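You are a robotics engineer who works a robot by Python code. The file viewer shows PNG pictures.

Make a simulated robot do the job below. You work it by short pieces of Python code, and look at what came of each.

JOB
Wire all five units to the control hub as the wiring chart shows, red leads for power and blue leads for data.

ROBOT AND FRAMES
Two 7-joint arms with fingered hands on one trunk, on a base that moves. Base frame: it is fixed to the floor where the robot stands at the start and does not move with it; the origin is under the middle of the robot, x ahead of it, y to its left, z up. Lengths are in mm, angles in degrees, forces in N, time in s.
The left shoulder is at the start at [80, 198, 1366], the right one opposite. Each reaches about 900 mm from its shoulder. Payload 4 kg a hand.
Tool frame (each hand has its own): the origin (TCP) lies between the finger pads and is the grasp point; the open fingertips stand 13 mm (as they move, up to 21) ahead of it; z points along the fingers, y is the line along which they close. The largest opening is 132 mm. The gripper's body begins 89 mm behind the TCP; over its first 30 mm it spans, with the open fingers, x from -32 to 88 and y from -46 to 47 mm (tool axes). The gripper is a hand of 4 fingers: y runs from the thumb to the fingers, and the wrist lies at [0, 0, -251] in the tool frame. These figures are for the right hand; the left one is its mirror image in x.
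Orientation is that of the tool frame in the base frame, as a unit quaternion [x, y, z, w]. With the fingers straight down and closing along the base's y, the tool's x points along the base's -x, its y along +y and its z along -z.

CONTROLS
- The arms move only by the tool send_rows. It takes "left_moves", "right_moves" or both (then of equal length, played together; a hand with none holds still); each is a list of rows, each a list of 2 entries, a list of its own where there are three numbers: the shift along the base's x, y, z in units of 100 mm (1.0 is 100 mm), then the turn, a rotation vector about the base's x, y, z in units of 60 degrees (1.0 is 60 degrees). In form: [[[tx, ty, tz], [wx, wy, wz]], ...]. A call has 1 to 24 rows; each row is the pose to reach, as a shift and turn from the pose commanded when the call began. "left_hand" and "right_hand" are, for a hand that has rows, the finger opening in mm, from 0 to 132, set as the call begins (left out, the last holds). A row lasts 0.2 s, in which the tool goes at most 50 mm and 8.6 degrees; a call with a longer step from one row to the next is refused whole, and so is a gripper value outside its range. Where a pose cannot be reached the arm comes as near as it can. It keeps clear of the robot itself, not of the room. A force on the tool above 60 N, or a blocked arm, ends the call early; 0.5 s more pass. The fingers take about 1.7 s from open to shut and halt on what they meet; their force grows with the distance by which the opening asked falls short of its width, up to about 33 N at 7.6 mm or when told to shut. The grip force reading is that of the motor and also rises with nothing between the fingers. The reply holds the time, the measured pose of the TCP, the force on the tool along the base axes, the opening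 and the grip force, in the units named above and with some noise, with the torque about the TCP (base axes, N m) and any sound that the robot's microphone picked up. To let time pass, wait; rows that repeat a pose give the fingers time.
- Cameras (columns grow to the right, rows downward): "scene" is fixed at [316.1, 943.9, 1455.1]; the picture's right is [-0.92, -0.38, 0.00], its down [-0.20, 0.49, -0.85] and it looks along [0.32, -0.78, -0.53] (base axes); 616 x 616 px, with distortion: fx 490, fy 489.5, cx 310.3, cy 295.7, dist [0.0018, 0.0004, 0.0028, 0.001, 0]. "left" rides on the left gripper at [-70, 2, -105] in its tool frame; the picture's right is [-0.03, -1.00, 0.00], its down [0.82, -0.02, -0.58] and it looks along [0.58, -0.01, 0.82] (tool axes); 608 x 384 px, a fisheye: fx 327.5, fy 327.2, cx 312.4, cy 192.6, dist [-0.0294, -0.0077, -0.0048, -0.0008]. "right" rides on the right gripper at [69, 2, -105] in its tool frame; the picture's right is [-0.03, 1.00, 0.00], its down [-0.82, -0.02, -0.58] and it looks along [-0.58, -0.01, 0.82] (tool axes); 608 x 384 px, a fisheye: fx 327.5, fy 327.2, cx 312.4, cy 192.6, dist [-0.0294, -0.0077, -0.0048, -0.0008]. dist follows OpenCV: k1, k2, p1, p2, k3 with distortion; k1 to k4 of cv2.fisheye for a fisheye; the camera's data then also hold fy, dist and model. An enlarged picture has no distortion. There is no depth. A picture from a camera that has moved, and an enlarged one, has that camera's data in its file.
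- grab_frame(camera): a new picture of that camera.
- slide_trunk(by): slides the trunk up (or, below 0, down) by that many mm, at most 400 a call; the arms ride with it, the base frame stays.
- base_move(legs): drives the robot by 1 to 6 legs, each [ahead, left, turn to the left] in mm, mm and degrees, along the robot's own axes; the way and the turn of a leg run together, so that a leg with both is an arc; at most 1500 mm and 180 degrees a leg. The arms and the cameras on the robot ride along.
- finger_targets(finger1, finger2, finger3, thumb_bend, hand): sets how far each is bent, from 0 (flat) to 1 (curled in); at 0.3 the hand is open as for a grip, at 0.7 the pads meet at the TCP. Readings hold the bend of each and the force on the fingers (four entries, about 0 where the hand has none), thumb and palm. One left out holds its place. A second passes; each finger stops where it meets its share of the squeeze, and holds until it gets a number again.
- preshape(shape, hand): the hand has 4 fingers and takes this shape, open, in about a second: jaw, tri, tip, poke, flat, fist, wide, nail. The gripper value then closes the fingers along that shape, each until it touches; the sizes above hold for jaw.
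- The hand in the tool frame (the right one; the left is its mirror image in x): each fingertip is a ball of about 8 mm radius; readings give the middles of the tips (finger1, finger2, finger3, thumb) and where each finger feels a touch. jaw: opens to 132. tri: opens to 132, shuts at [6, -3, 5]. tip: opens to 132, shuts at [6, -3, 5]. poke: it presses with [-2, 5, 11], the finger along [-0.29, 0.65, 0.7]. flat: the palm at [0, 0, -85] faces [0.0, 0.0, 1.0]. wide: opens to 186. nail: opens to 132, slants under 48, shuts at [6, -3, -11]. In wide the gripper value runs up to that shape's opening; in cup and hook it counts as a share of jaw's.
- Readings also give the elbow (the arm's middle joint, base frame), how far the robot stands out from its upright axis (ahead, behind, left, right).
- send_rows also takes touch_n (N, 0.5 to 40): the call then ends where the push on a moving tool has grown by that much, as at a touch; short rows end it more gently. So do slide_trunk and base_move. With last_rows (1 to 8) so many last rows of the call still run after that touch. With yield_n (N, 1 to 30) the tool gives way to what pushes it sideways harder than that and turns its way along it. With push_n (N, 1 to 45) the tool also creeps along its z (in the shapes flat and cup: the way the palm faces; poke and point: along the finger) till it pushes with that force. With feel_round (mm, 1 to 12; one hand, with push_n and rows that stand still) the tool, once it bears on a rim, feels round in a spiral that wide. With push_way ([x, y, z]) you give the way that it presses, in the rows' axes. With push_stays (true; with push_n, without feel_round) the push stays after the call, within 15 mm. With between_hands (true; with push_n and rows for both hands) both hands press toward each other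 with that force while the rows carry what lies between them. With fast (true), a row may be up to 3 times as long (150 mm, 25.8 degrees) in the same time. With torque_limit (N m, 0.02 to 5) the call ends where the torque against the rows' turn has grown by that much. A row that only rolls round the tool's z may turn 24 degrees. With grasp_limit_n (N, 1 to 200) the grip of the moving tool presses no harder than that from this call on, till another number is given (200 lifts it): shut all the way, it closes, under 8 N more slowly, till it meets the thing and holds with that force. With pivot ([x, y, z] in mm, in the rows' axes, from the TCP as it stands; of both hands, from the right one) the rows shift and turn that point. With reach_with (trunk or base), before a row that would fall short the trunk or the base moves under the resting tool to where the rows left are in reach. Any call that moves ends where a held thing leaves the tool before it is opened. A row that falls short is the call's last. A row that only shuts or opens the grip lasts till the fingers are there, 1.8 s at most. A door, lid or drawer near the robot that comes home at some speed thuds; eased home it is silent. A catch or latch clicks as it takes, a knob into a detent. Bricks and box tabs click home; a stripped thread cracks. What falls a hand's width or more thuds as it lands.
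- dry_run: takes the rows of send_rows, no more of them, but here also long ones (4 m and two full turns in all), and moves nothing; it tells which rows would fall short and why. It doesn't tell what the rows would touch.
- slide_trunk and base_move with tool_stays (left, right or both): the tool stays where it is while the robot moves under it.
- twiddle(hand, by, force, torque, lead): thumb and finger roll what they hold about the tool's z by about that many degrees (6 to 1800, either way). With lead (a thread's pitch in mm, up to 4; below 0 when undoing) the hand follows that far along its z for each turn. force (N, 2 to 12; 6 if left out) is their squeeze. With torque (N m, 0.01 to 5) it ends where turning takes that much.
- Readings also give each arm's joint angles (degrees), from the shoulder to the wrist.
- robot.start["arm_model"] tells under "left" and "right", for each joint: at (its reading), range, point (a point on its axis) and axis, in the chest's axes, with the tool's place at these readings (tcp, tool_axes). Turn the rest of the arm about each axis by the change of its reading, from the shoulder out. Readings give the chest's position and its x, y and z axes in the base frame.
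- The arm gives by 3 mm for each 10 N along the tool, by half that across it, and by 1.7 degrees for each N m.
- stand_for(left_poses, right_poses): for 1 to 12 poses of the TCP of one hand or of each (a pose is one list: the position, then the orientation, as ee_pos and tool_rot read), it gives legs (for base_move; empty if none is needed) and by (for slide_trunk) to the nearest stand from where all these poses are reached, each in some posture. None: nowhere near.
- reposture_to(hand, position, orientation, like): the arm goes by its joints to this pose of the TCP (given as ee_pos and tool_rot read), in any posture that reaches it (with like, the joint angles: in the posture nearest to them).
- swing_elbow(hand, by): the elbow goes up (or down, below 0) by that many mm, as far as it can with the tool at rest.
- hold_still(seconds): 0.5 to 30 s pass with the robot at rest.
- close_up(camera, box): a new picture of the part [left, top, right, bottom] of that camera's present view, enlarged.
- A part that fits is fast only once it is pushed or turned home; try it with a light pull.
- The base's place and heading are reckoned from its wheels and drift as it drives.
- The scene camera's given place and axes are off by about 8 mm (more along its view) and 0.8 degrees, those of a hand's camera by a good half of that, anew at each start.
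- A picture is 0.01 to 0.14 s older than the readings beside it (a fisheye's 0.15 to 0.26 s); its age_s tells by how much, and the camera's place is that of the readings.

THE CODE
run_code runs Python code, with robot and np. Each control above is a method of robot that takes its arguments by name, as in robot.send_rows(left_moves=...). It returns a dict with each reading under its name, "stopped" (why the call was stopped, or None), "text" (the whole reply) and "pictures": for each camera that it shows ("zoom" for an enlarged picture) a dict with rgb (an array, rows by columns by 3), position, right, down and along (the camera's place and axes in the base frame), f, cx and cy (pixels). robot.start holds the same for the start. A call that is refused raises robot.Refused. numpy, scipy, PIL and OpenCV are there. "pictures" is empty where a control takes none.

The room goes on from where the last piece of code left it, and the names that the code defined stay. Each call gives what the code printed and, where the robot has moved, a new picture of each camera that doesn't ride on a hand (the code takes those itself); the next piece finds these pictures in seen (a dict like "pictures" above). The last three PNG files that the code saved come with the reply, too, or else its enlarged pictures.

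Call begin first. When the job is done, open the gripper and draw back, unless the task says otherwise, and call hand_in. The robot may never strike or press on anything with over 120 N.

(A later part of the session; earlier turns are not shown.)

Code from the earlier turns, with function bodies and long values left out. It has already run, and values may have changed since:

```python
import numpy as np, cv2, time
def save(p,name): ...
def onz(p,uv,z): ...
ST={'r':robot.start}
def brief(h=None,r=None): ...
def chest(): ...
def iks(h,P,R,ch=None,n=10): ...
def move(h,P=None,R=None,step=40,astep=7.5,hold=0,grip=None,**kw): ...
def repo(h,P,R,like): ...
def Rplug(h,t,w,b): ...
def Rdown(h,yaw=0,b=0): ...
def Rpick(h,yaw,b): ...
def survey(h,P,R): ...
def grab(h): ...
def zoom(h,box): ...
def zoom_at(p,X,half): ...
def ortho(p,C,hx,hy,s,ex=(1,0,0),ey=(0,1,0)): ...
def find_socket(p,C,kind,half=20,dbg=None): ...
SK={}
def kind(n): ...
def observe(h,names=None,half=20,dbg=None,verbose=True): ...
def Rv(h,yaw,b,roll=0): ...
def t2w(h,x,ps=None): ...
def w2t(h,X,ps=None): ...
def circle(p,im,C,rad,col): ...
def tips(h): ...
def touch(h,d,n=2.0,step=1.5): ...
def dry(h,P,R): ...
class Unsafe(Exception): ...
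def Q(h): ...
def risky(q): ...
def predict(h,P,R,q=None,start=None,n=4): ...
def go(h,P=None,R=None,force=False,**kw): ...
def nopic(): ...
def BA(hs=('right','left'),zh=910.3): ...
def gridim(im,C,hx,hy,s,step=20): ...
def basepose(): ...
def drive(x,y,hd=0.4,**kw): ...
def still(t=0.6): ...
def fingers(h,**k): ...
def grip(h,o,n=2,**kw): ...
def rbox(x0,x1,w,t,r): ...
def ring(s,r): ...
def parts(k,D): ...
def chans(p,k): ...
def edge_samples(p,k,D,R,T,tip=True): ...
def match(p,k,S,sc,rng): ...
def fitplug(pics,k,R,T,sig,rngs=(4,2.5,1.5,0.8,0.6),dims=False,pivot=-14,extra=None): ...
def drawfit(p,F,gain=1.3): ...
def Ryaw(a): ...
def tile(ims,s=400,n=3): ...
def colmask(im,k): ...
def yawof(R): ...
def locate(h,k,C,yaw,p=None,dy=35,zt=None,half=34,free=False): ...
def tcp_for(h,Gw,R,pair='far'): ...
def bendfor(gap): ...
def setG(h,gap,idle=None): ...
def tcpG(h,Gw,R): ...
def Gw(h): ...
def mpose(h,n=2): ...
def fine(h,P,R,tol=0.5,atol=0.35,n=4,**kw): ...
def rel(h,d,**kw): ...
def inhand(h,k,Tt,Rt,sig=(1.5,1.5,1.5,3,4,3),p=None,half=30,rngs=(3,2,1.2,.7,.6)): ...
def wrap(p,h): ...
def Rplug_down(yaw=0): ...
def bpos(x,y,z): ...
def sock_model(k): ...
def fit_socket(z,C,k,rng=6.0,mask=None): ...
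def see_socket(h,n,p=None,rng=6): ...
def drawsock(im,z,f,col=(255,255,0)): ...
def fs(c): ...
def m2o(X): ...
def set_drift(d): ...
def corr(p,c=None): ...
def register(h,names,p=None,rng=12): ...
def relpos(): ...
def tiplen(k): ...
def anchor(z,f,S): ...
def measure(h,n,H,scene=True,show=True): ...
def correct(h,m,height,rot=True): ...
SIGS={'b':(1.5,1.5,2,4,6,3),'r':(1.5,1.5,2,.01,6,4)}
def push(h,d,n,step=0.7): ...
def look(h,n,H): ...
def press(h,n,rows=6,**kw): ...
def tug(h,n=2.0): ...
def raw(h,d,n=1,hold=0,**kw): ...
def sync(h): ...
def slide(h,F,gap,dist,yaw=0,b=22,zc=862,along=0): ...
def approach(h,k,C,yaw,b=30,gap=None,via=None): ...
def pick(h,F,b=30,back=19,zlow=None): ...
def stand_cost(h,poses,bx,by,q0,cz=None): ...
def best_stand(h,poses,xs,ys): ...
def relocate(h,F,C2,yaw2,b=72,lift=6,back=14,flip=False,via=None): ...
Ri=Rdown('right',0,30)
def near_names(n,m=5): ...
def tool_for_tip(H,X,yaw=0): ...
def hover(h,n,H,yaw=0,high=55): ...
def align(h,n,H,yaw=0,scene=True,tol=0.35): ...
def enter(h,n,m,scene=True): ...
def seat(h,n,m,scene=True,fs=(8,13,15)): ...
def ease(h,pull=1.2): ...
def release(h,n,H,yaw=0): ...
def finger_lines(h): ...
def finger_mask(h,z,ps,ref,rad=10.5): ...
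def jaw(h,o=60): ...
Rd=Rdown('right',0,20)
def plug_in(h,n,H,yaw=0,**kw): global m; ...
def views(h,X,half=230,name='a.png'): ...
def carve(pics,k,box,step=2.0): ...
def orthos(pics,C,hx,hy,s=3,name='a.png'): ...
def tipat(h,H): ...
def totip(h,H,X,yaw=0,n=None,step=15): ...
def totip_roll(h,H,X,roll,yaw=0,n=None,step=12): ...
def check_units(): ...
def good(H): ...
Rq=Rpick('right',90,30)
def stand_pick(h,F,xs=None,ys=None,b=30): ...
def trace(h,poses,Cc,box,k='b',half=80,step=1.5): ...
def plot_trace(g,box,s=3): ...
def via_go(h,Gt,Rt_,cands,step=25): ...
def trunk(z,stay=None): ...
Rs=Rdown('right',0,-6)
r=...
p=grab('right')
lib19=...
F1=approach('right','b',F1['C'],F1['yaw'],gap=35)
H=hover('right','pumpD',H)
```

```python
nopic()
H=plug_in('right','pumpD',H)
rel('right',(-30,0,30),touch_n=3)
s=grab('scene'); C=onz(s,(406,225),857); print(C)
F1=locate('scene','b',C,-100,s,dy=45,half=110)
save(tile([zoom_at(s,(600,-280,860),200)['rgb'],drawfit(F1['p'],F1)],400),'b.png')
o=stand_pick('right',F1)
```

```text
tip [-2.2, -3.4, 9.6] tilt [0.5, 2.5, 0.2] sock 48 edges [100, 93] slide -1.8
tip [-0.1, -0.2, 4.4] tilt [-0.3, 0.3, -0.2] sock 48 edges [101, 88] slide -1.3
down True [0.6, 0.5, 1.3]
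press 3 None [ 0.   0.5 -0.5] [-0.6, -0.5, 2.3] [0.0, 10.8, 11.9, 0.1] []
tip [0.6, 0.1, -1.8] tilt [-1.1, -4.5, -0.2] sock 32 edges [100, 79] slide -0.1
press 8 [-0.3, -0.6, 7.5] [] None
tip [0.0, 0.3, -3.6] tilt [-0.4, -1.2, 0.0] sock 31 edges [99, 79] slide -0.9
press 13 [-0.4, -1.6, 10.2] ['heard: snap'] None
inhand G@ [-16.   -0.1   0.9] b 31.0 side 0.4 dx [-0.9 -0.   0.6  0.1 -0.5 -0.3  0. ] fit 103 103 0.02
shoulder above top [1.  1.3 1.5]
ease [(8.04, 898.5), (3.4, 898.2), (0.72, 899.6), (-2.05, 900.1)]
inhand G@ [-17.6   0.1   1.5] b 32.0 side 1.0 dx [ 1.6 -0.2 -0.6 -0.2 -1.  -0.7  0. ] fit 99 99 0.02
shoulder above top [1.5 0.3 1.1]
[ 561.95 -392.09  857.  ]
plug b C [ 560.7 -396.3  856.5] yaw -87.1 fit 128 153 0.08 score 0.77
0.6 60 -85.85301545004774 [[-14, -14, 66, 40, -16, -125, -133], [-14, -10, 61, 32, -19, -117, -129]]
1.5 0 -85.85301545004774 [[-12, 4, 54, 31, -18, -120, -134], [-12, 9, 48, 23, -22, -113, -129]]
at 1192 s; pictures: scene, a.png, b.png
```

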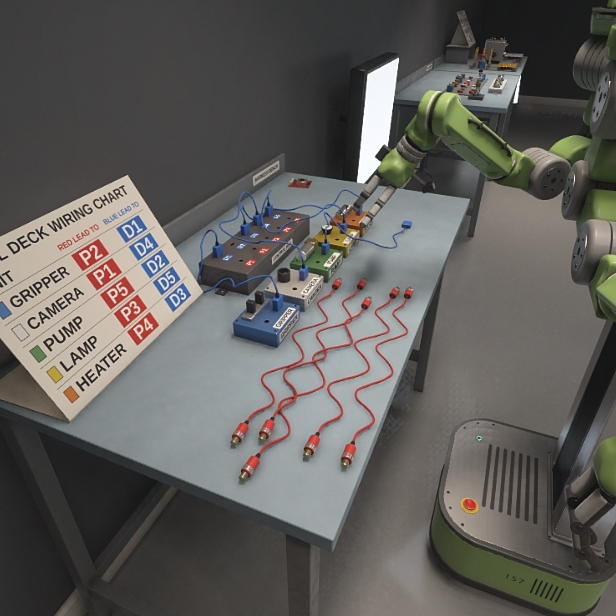

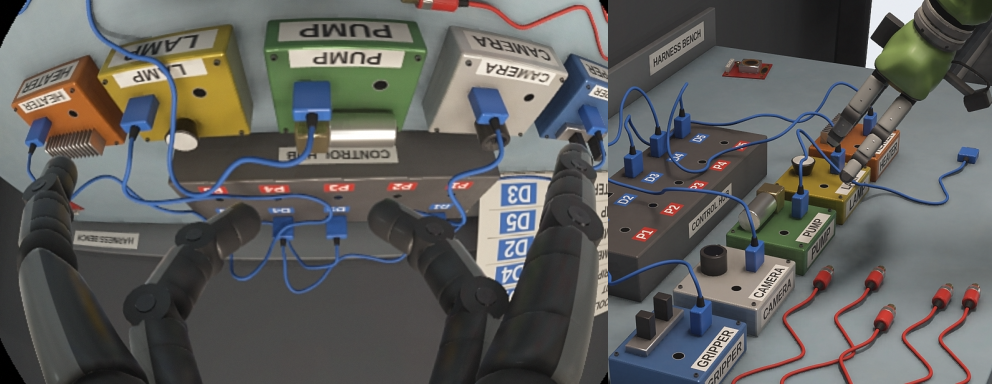

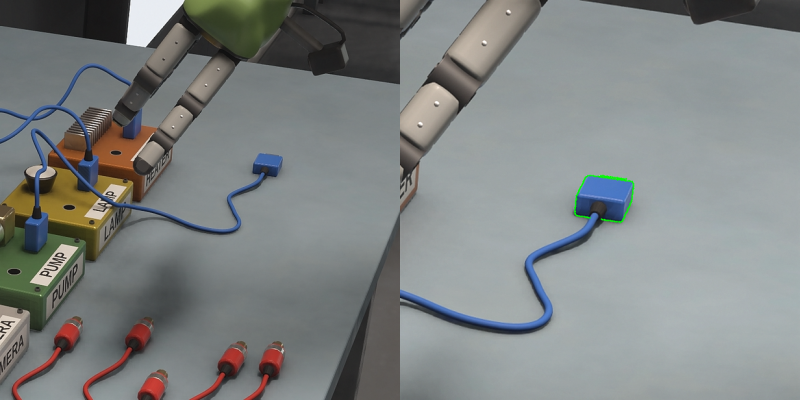

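```python
nopic()
go('right',(600,-230,1030),Rdown('right',0,10))
drive(55,-90)
F1=approach('right','b',F1['C'],F1['yaw'],gap=35); brief('right')
H=pick('right',F1,back=21); good(H)
rel('right',(0,30,100),step=25)
via_go('right',(680,-90,1060),Ri,[((610,-220,1010),Ri),((630,-200,1010),Ri),((640,-160,1000),Ri)])
drive(190,-10); still()
p=grab('right'); H=inhand('right','b',H['Tt'],H['Rt'],sig=SIGS['b'],p=p); register('right',['P1','P2','P3','P5'],p,14); views('right',(830,-20,980),220); brief('right')
```

```text
base [54.3, -90.1, 1.0] None
plug b C [ 562.8 -398.6  856.5] yaw -87.9 fit 148 148 0.04 score 0.93
right t 1200.6 pos [559.0, -399.5, 932.8] z [0.041, -0.864, -0.501] y [-0.999, -0.049, 0.002] F [0.0, 0.0, -0.1] T [0.0, -0.02, 0.02] open 185.3 gf 0.1 ff [0.0, 0.1, 0.0, 0.1, 0.0, 0.0] J [-13.1, -9.2, 54.3, 48.4, -14.7, -127.1, -132.2] stop None
plug b C [ 563.  -399.4  856.5] yaw -87.8 fit 148 148 0.02 score 0.93
corr [ -1.9   2.1 -15.8]
[] stopped in row 1 (right hand): the held thing left the tool; the commanded pose is now the measured one
plug b C [ 563.1 -399.   856.8] yaw -87.8 fit 149 149 0.01 score 0.94
touched True Gz 859.7 G in plug [-23.    0.5   3.3] [0.0, 0.1, 0.1, 0.0]
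forces [0.1, 11.0, 10.9, 0.0] [[-18.4, 18.6, 4.1], [-18.1, -17.7, 4.5]]
inhand G@ [-21.6   0.5   1.8] b 28.7 side -0.6 dx [-1.4  0.   1.5  0.3  0.4  0.5  0. ] fit 102 102 0.01
inhand G@ [-21.7   0.5   1.7] b 28.4 side -0.5 dx [ 0.1  0.   0.1 -0.1  0.3 -0.   0. ] fit 102 102 0.01
(610, -220, 1010) False 11
(630, -200, 1010) True 11
base [185.5, -10.4, 1.1] None
inhand G@ [-21.7   0.    1.2] b 29.5 side -0.6 dx [-0.   0.5  0.6  0.1 -1.1  0.1  0. ] fit 101 101 0.01
drift [ 0.5  -3.14  0.25] ['P2', 'P3', 'P5'] res 0.66
right t 1224.6 pos [790.3, -7.5, 1055.4] z [0.5, 0.002, -0.866] y [-0.002, 1.0, 0.001] F [-0.5, -0.7, -0.3] T [0.02, 0.02, 0.03] open 185.3 gf 10.7 ff [0.1, 10.8, 10.8, 0.1, 0.0, 0.0] J [-25.2, -6.0, 79.4, 43.8, 22.2, -108.9, -31.8] stop None
at 1225 s; pictures: scene, a.png
```

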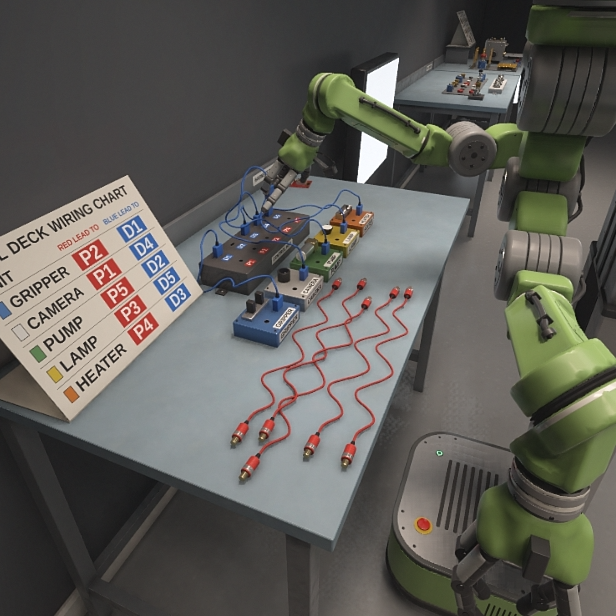

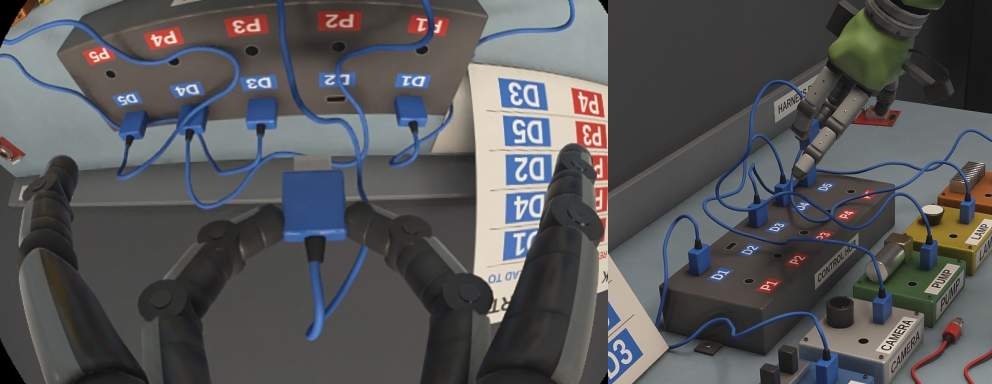

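```python
nopic()
box=[(810,1000),(-70,110),(914,1010)]
g,pics=trace('right',[lambda:totip('right',H,(850,-30,1035),step=25),lambda:totip('right',H,(860,50,1035),step=25)],(900,20,935),box)
save(np.hstack([plot_trace(g,box,2.5),cv2.resize(pics[1]['rgb'],(475,475))]),'a.png')
```

```text
at 1228 s; pictures: scene, a.png
```

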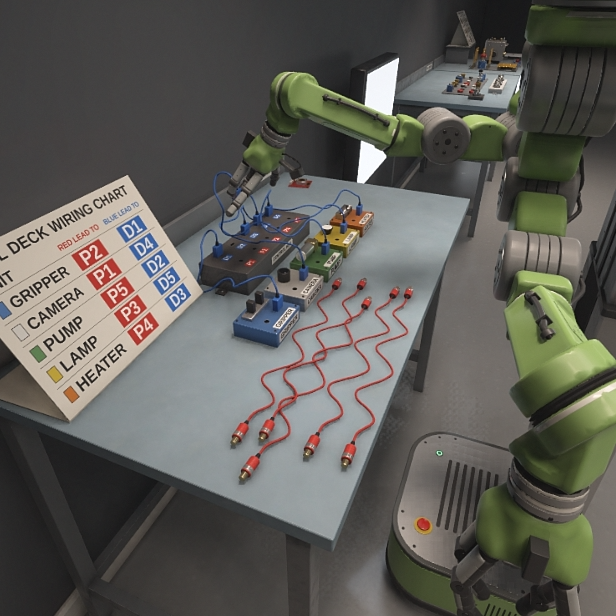

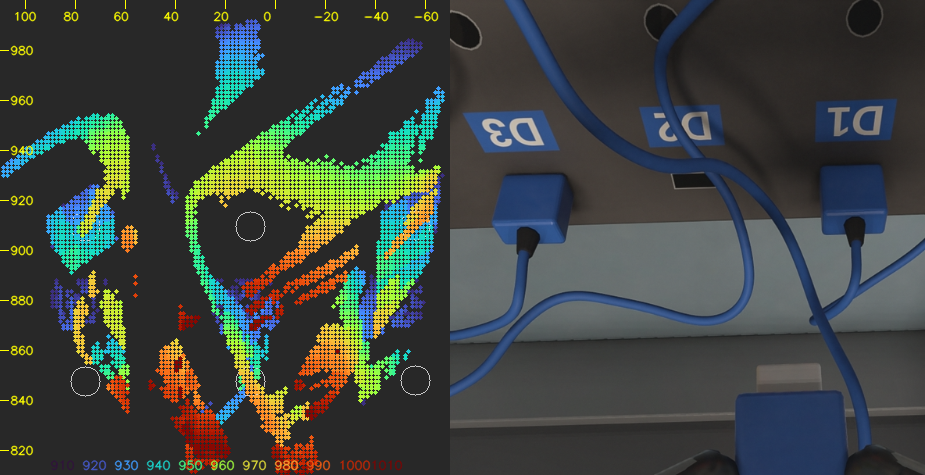

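```python
nopic()
totip('right',H,(903,-2,1000),step=20); sync('right')
r=totip('right',H,(903,-2,960),n=3); r=totip('right',H,(903,-2,922),n=3); still(); views('right',(890,10,950),130,'b.png')
r=totip('right',H,SK['D2']+[0,0,10],n=3); still(); views('right',(890,10,950),130,'c.png')
```

```text
at [902.1  -2.2 960.4] stopped False [0.9, -0.3, 0.0]
at [900.5  -3.3 923.3] stopped False [-0.7, -0.3, -0.3]
at [908.2   9.4 921.6] stopped False [-0.6, 0.2, -0.1]
at 1239 s; pictures: scene, b.png, c.png
```

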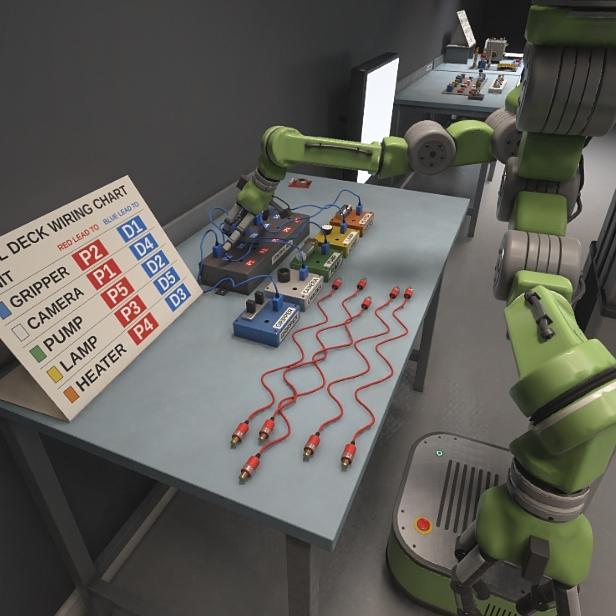

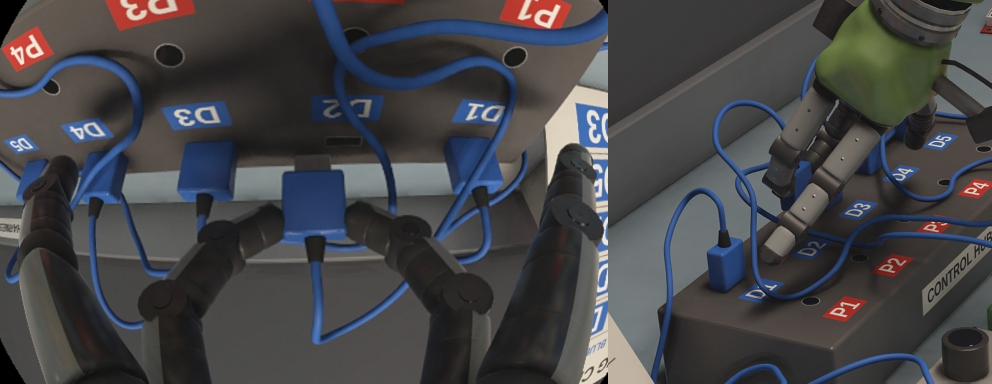

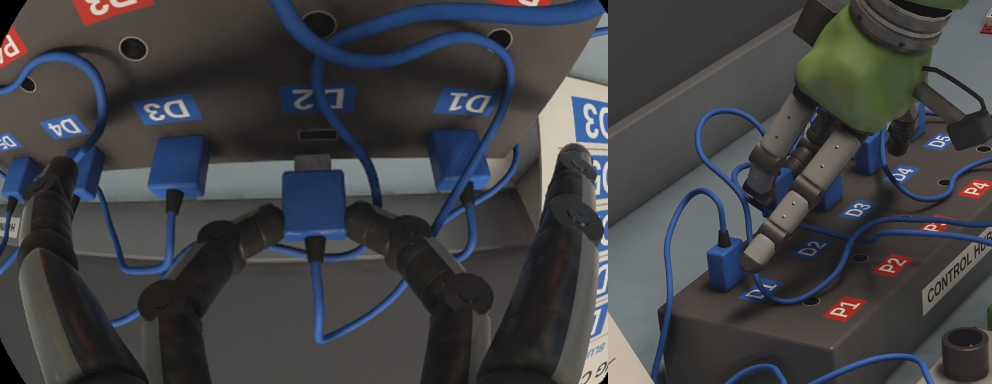

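```python
nopic()
m=align('right','D2',H,first=False); m=enter('right','D2',m); save(grab('right'),'b.png'); H=seat('right','D2',m)
```

```text
tip [-0.3, -3.0, 12.2] tilt [-0.0, 2.4, 0.6] sock 46 edges [100, 28] slide -1.1
tip [-1.0, 0.3, 3.9] tilt [0.3, 0.6, -0.3] sock 40 edges [100, 33] slide -1.6
tip [-0.2, -0.1, 3.9] tilt [0.3, 0.5, -0.3] sock 33 edges [99, 31] slide -2.7
down True [-0.5, 1.0, 0.7]
press 3 None [-0.9  1.2 -0.2] [-0.5, 0.5, 3.0] [0.0, 11.8, 11.2, 0.1] []
tip [-0.1, -0.9, -0.9] tilt [0.5, 1.5, -0.4] sock 26 edges [99, 32] slide -1.4
tip [0.2, -1.4, 1.2] tilt [0.5, 0.8, -0.2] sock 28 edges [100, 34] slide -0.7
tip [0.2, 0.0, 4.5] tilt [0.5, 0.9, -0.2] sock 48 edges [100, 32] slide -1.4
down True [-0.1, 0.0, 1.2]
press 3 None [-0.4  0.  -0.5] [-0.8, 0.0, 3.0] [0.1, 11.5, 11.4, 0.1] []
tip [-0.0, 0.4, -1.7] tilt [0.6, 2.1, -0.3] sock 30 edges [100, 33] slide -0.7
press 8 [-0.6, -0.6, 6.5] [] None
tip [-0.0, 0.3, -3.6] tilt [0.5, 0.9, -0.1] sock 32 edges [100, 35] slide -1.2
press 13 [-0.3, -1.7, 12.1] [] None
tip [-0.1, 0.3, -5.2] tilt [0.7, 0.4, 0.2] sock 31 edges [101, 36] slide -0.9
press 15 [-1.8, -1.2, 14.2] ['heard: snap'] None
inhand G@ [-19.4  -0.5   1.7] b 34.7 side -0.8 dx [-0.4  0.1 -0.1 -0.  -1.5  0.7  0. ] fit 84 101 0.03
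shoulder above top [-1.4  1.4 -0.5]
at 1263 s; pictures: scene, b.png, a.png
```

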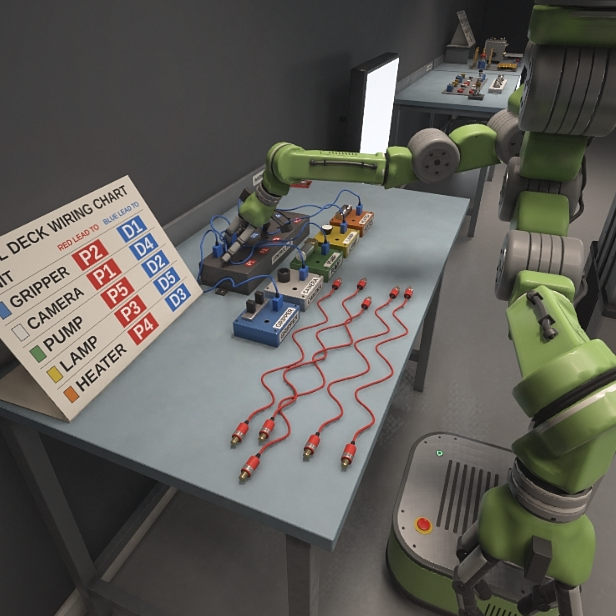

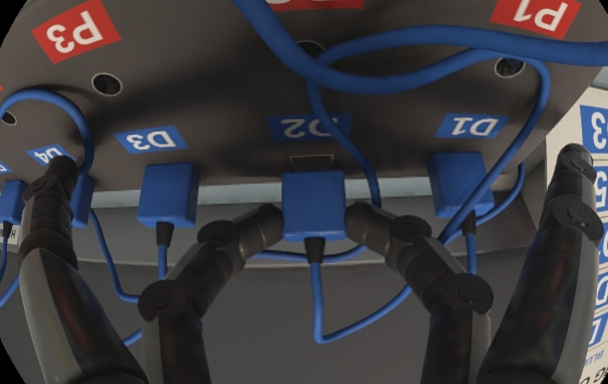

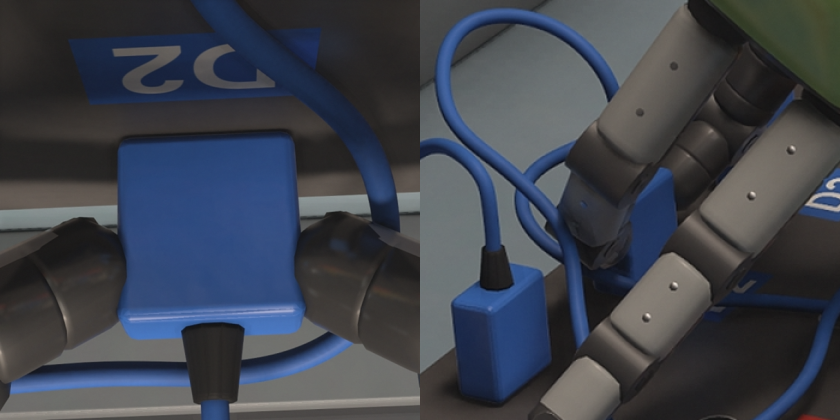

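```python
nopic()
release('right','D2',H)
rel('right',(-40,0,40),step=15,touch_n=3); jaw('right',132)
go('right',(790,-50,1060),Rdown('right',0,5)); still()
p=grab('right'); save(p,'a.png'); z=zoom_at(p,(850,-50,910),170); C=(840,-55,912); save(gridim(np.clip(ortho(z,C,100,190,2.5)[0]*1.2,0,255).astype(np.uint8),C,100,190,2.5),'b.png')
save(zoom_at(grab('scene'),(800,-30,920),250),'c.png')
```

```text
ease [(14.36, 922.6), (9.68, 923.1), (5.73, 924.5), (1.3, 924.6), (-0.83, 925.3), (-2.32, 925.5)]
inhand G@ [-20.7   0.2   4.7] b 42.3 side -0.5 dx [ 2.  -0.8 -2.7 -0.9 -7.6 -0.5  0. ] fit 94 97 0.02
shoulder above top [-2.5  1.8 -0.4]
at 1283 s; pictures: scene, a.png, b.png, c.png
```

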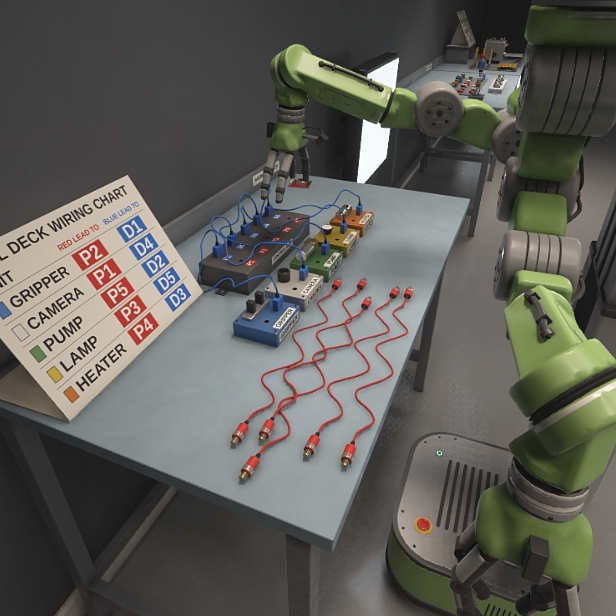

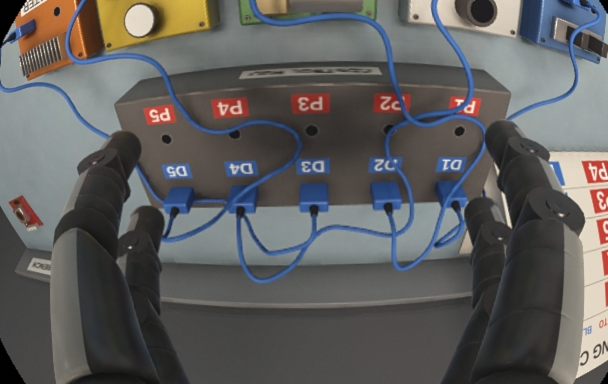

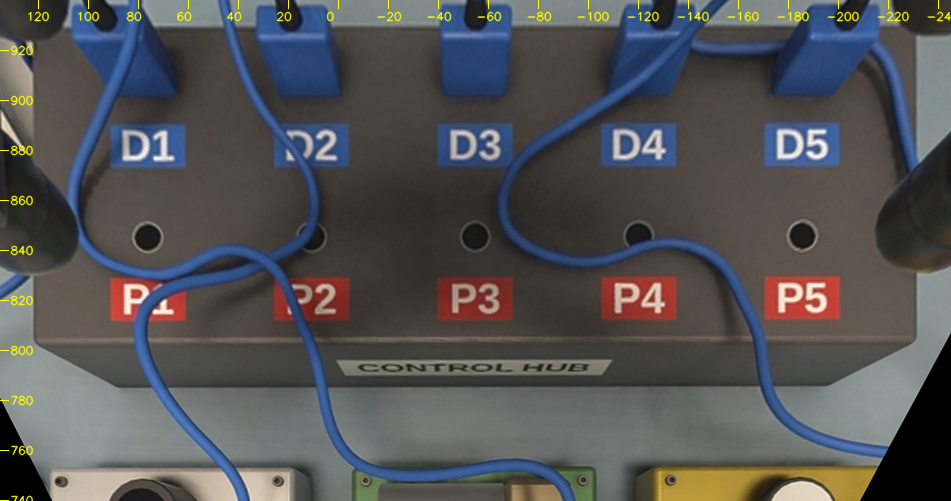

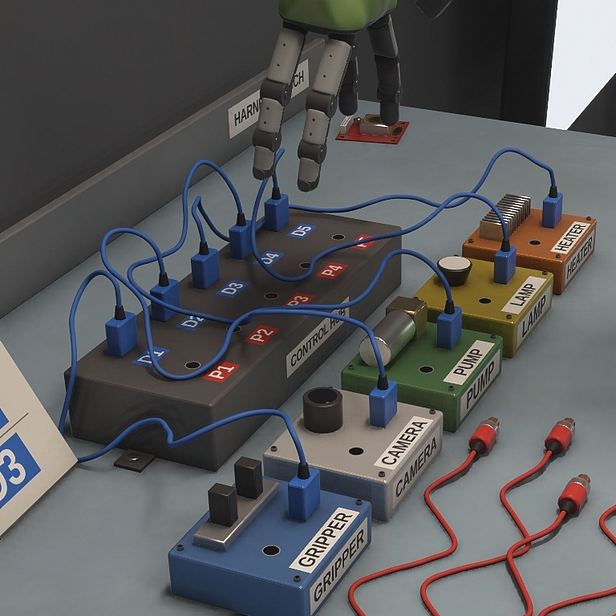

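```python
nopic()
go('right',(720,-20,1060),Rd,grip=60)
drive(-20,60)
go('right',tcp_for('right',(475,-10,915),Rd,'near'),Rd); still(); brief('right')
p=grab('right'); save(p,'a.png')
F1=locate('right','r',(470,-18),-88,p); F2=locate('right','r',(505,-16),-90,p); save(tile([drawfit(F1['p'],F1),drawfit(F2['p'],F2)],350),'b.png')
s=grab('scene'); z=zoom_at(s,(540,240,852),330); C=(540,250,853); save(gridim(ortho(z,C,125,320,2)[0],C,125,320,2,40),'c.png')
```

```text
base [-29.4, 56.2, 1.2] None
right t 1288.1 pos [491.3, -10.5, 925.4] z [0.347, -0.003, -0.938] y [-0.005, 1.0, -0.005] F [0.4, -0.1, -0.5] T [0.0, -0.01, -0.03] open 60.2 gf 0.1 ff [0.0, 0.0, 0.0, 0.0, 0.0, 0.0] J [-18.4, -29.4, 79.0, 59.3, 28.3, -109.1, -36.7] stop None
plug r C [466.9 -22.3 858.2] yaw -87.2 fit 187 189 0.05 score 0.81
plug r C [496.7 -10.5 858.2] yaw -93.4 fit 192 192 0.05 score 0.84
at 1288 s; pictures: scene, a.png, b.png, c.png
```

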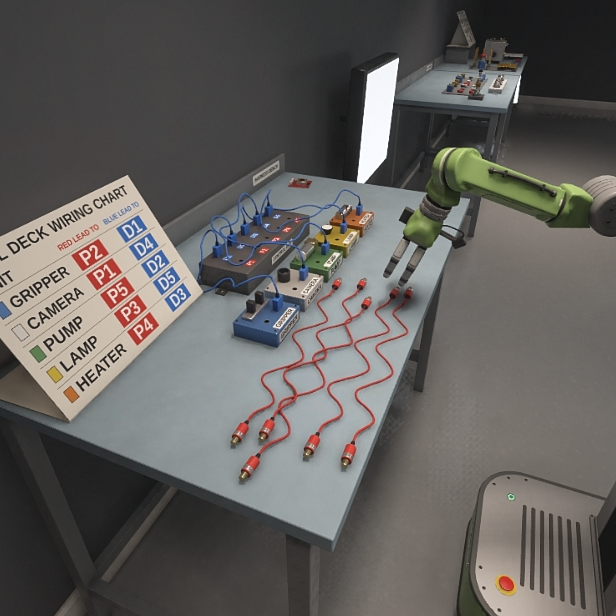

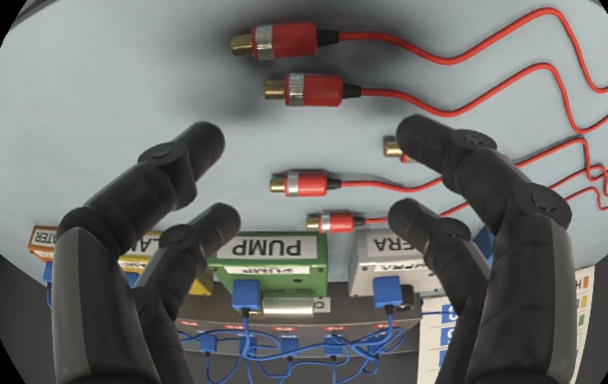

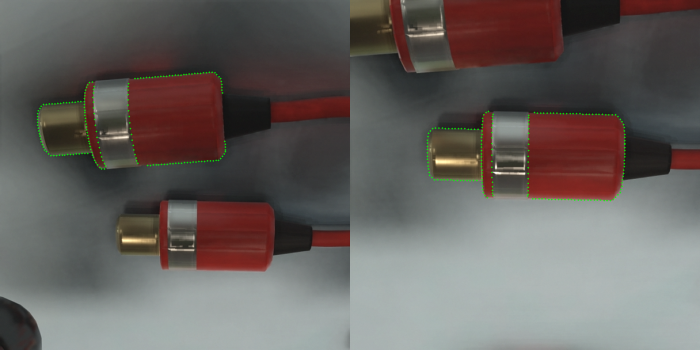

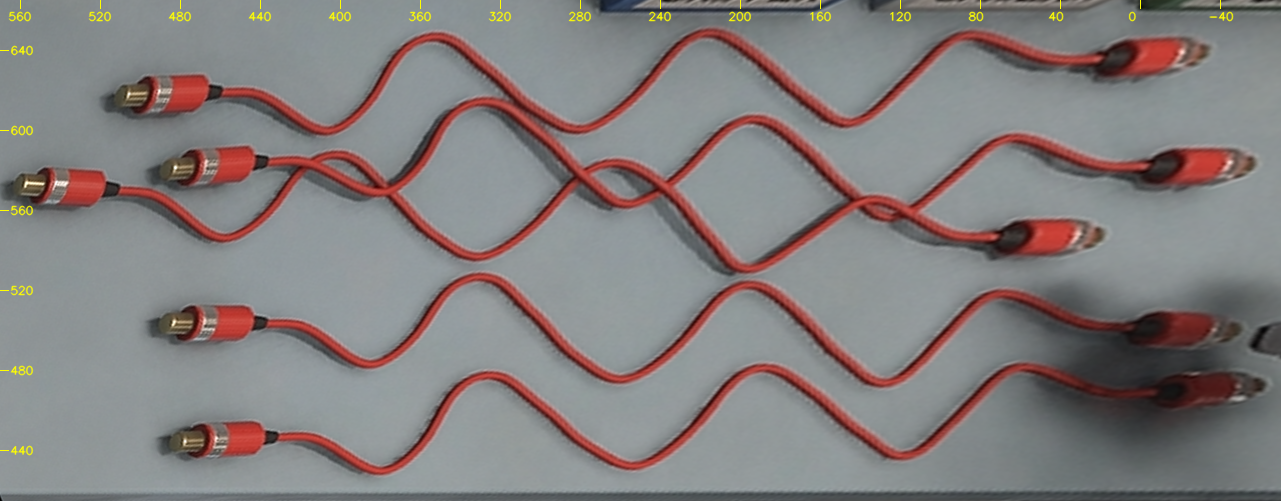

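```python
nopic()
lib19=lib19.replace("flip=False,via=None):","flip=False,via=None,gap=None):").replace("setG(h,36 if k=='b' else 27,0.0)","setG(h,gap or (36 if k=='b' else 27),0.0)").replace("setG(h,38 if k=='b' else 29)","setG(h,(gap or (36 if k=='b' else 27))+2)")
open('lib19.py','w').write(lib19); exec(lib19)
rel('right',(0,0,30))
F1=relocate('right',F1,(470,-118),-90,back=-7,gap=18,lift=4); brief('right')
o=stand_pick('right',F1,xs=[-60,0,60])
```

```text
plug r C [468.4 -23.2 858.2] yaw -87.1 fit 152 153 0.08 score 0.64
Gz 860.8
[0.0, 8.8, 9.0, 0.1] [[-18.2, 8.9, 3.3], [-17.8, -8.6, 3.0]]
plug r C [ 470.5 -115.2  858.2] yaw -88.4 fit 155 155 0.05 score 0.64
right t 1311.6 pos [471.8, -154.2, 912.0] z [-0.001, -0.306, -0.952] y [-1.0, -0.004, 0.002] F [-0.2, -0.3, 0.2] T [-0.01, -0.01, 0.0] open 187.3 gf 0.1 ff [0.0, 0.0, 0.1, 0.1, 0.0, 0.0] J [-6.6, -14.9, 69.9, 52.3, 35.1, -139.7, -124.3] stop None
1.0 -60 95.43266154123467 [[-24, 7, 50, 32, -4, -140, -114], [-24, 12, 43, 25, -8, -130, -112]]
2.4 0 195.43266154123467 [[-14, -19, 64, 49, -13, -129, -130], [-14, -16, 60, 40, -17, -122, -127]]
at 1312 s; pictures: scene, a.png
```

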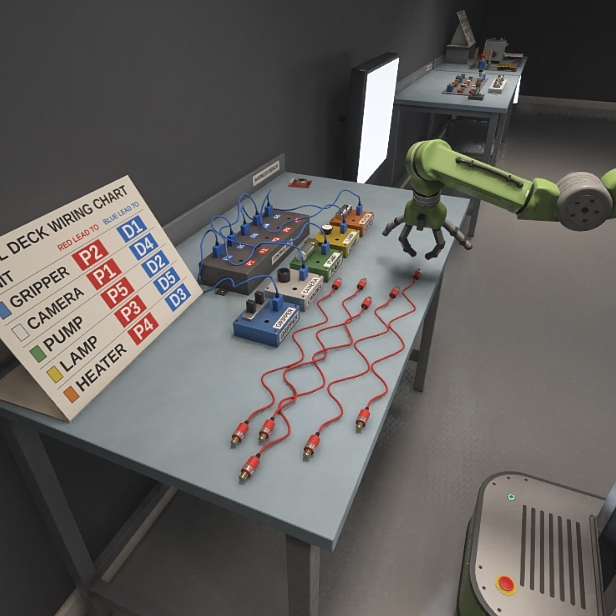

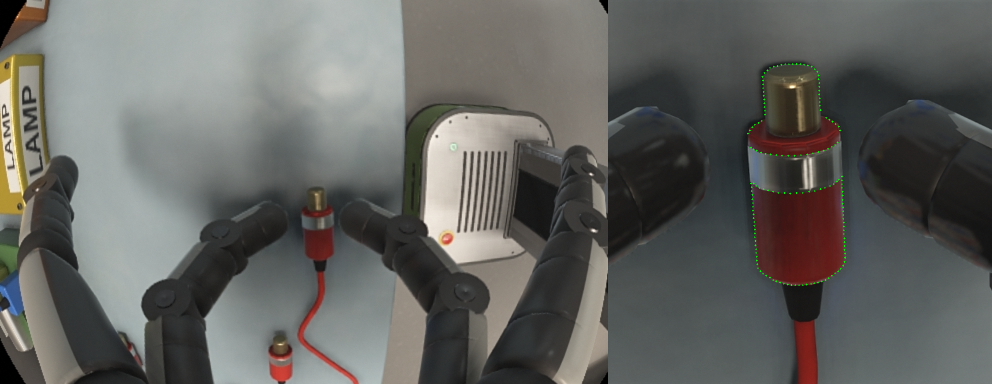

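```python
nopic()
rel('right',(0,0,30)); drive(-40,160)
F1=approach('right','r',F1['C'],F1['yaw'],gap=26); brief('right')
H=pick('right',F1,back=20.5)
```

```text
base [-37.5, 162.5, 1.4] None
plug r C [ 470.  -115.6  858.2] yaw -88.2 fit 163 167 0.08 score 0.73
right t 1318.5 pos [468.6, -116.6, 931.7] z [0.018, -0.865, -0.501] y [-1.0, -0.023, 0.003] F [-0.2, -0.3, -0.4] T [0.0, 0.02, 0.01] open 186.5 gf 0.1 ff [0.0, 0.0, 0.1, 0.1, 0.0, 0.1] J [-16.2, -5.9, 53.2, 47.1, -9.5, -135.2, -125.2] stop None
plug r C [ 470.9 -116.2  858.2] yaw -88.2 fit 155 159 0.08 score 0.69
corr [ -0.3  -1.3 -15.2]
plug r C [ 469.  -116.1  856.4] yaw -88.3 fit 150 159 0.06 score 0.69
touched True Gz 859.4 G in plug [-21.2   0.6   2.9] [0.0, 0.1, 0.0, 0.0]
forces [0.0, 11.2, 11.3, 0.0] [[-18.3, 13.8, 2.7], [-17.8, -12.8, 3.4]]
inhand G@ [-18.5   0.3   0.4] b 28.9 side -0.3 dx [-2.8  0.3  2.5  0.   1.5  0.4  0. ] fit 109 110 0.06
inhand G@ [-18.5   0.3   0.4] b 29.3 side -0.3 dx [-0.   0.   0.   0.  -0.4  0.   0. ] fit 110 110 0.05
at 1329 s; pictures: scene, a.png
```

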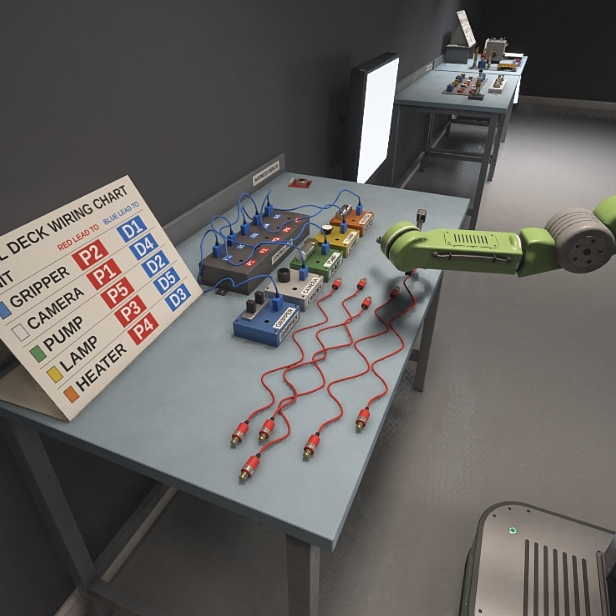

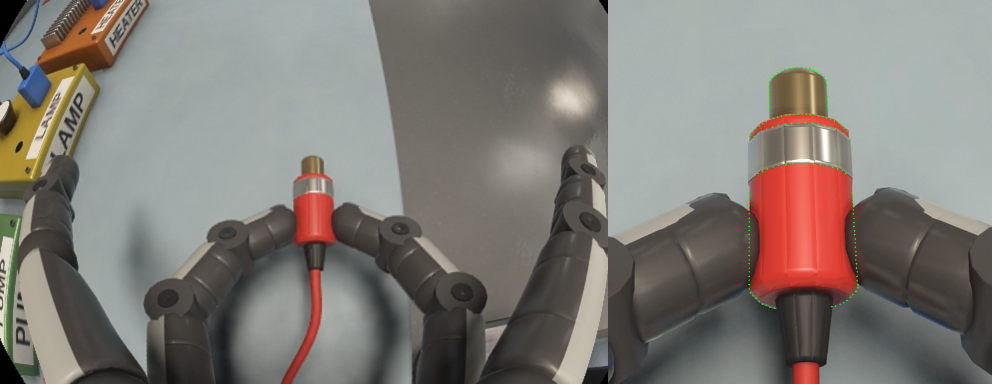

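```python
nopic()
good(H)
Rq2=Rpick('right',-90,30)
go('right',tcpG('right',(462,-125,925),Rq2),Rq2,step=20)
drive(-35,-290); still(); views('right',(520,-250,860),330,'b.png'); sync('right')
rel('right',(30,40,80),step=25)
Ri2=Rdown('right',-10,30)
via_go('right',(620,-300,1010),Ri2,[((590,-420,1010),Ri2),((610,-400,1000),Ri2),((600,-450,1000),Rpick('right',-60,45))])
drive(40,-290)
H=hover('right','heatP',H,yaw=-10); brief('right')
```

```text
base [-35.5, -282.0, 0.9] None
(590, -420, 1010) True 8
base [43.6, -289.9, 0.8] None
inhand G@ [-18.4   0.4   0. ] b 30.1 side -0.9 dx [-0.1 -0.1  0.4  0.  -0.9  0.6  0. ] fit 112 112 0.05
drift [2.18 2.54 0.14] ['heatP', 'P5'] res 0.09
right t 1347.4 pos [664.9, -296.2, 966.8] z [0.479, -0.079, -0.874] y [0.172, 0.985, 0.005] F [0.6, 0.3, -0.5] T [0.0, 0.02, 0.01] open 186.5 gf 10.9 ff [0.1, 11.2, 11.2, 0.1, 0.0, 0.0] J [-25.4, -1.3, 67.4, 39.2, 13.0, -97.4, -25.1] stop None
at 1347 s; pictures: scene, b.png, a.png
```

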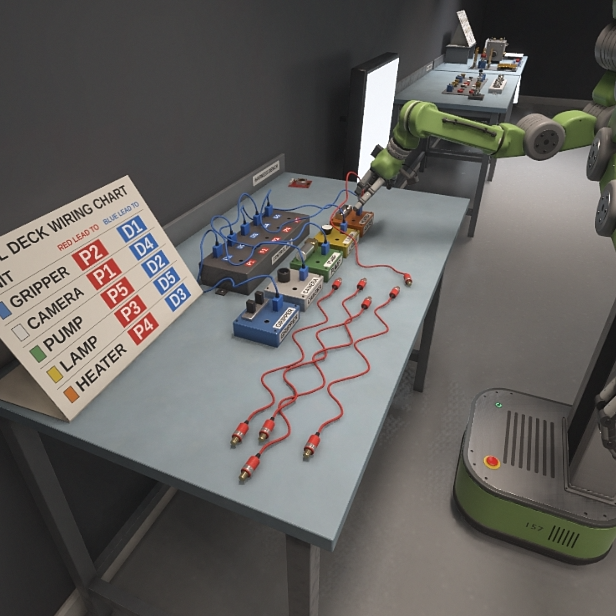

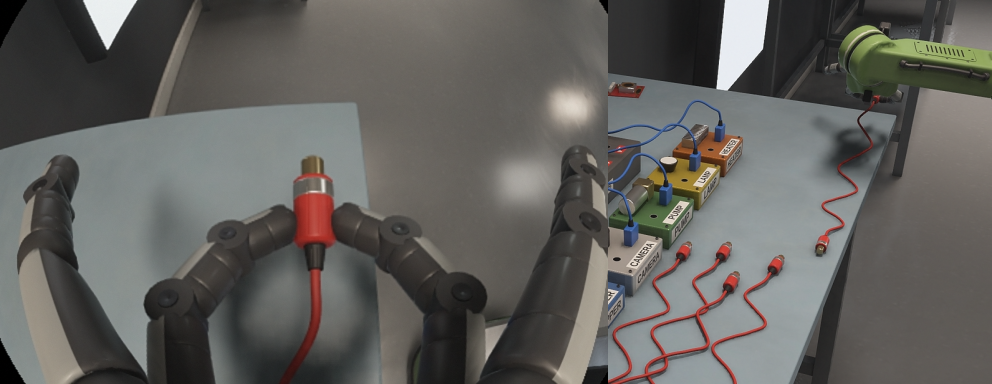

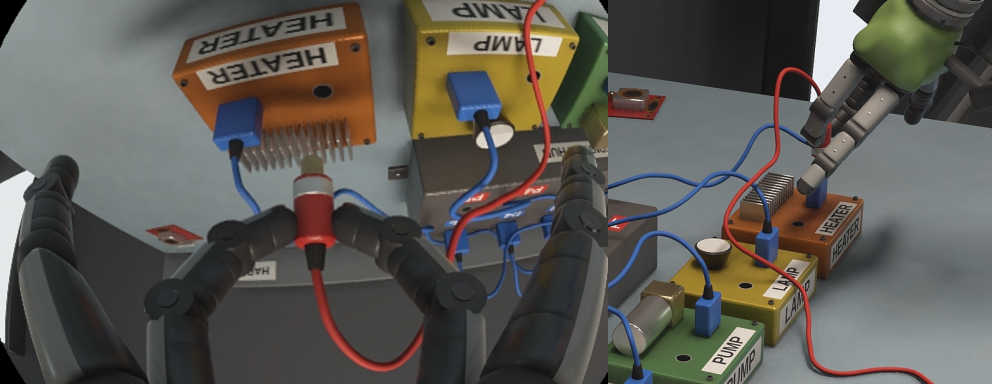

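```python
nopic()
m=align('right','heatP',H,yaw=-10,tol=0.35)
```

```text
tip [0.1, 0.2, 7.2] tilt [0.0, 0.2, 0.0] sock 48 edges [110, 31] slide 1.3
tip [1.5, -1.5, 5.4] tilt [0.0, 0.2, 0.0] sock 44 edges [113, 33] slide -0.0
tip [-0.6, 1.6, 4.8] tilt [0.1, 0.3, 0.0] sock 38 edges [111, 32] slide 1.3
tip [-0.0, -0.2, 4.8] tilt [0.1, 0.2, 0.0] sock 40 edges [111, 31] slide -1.3
at 1355 s; pictures: scene, a.png
```

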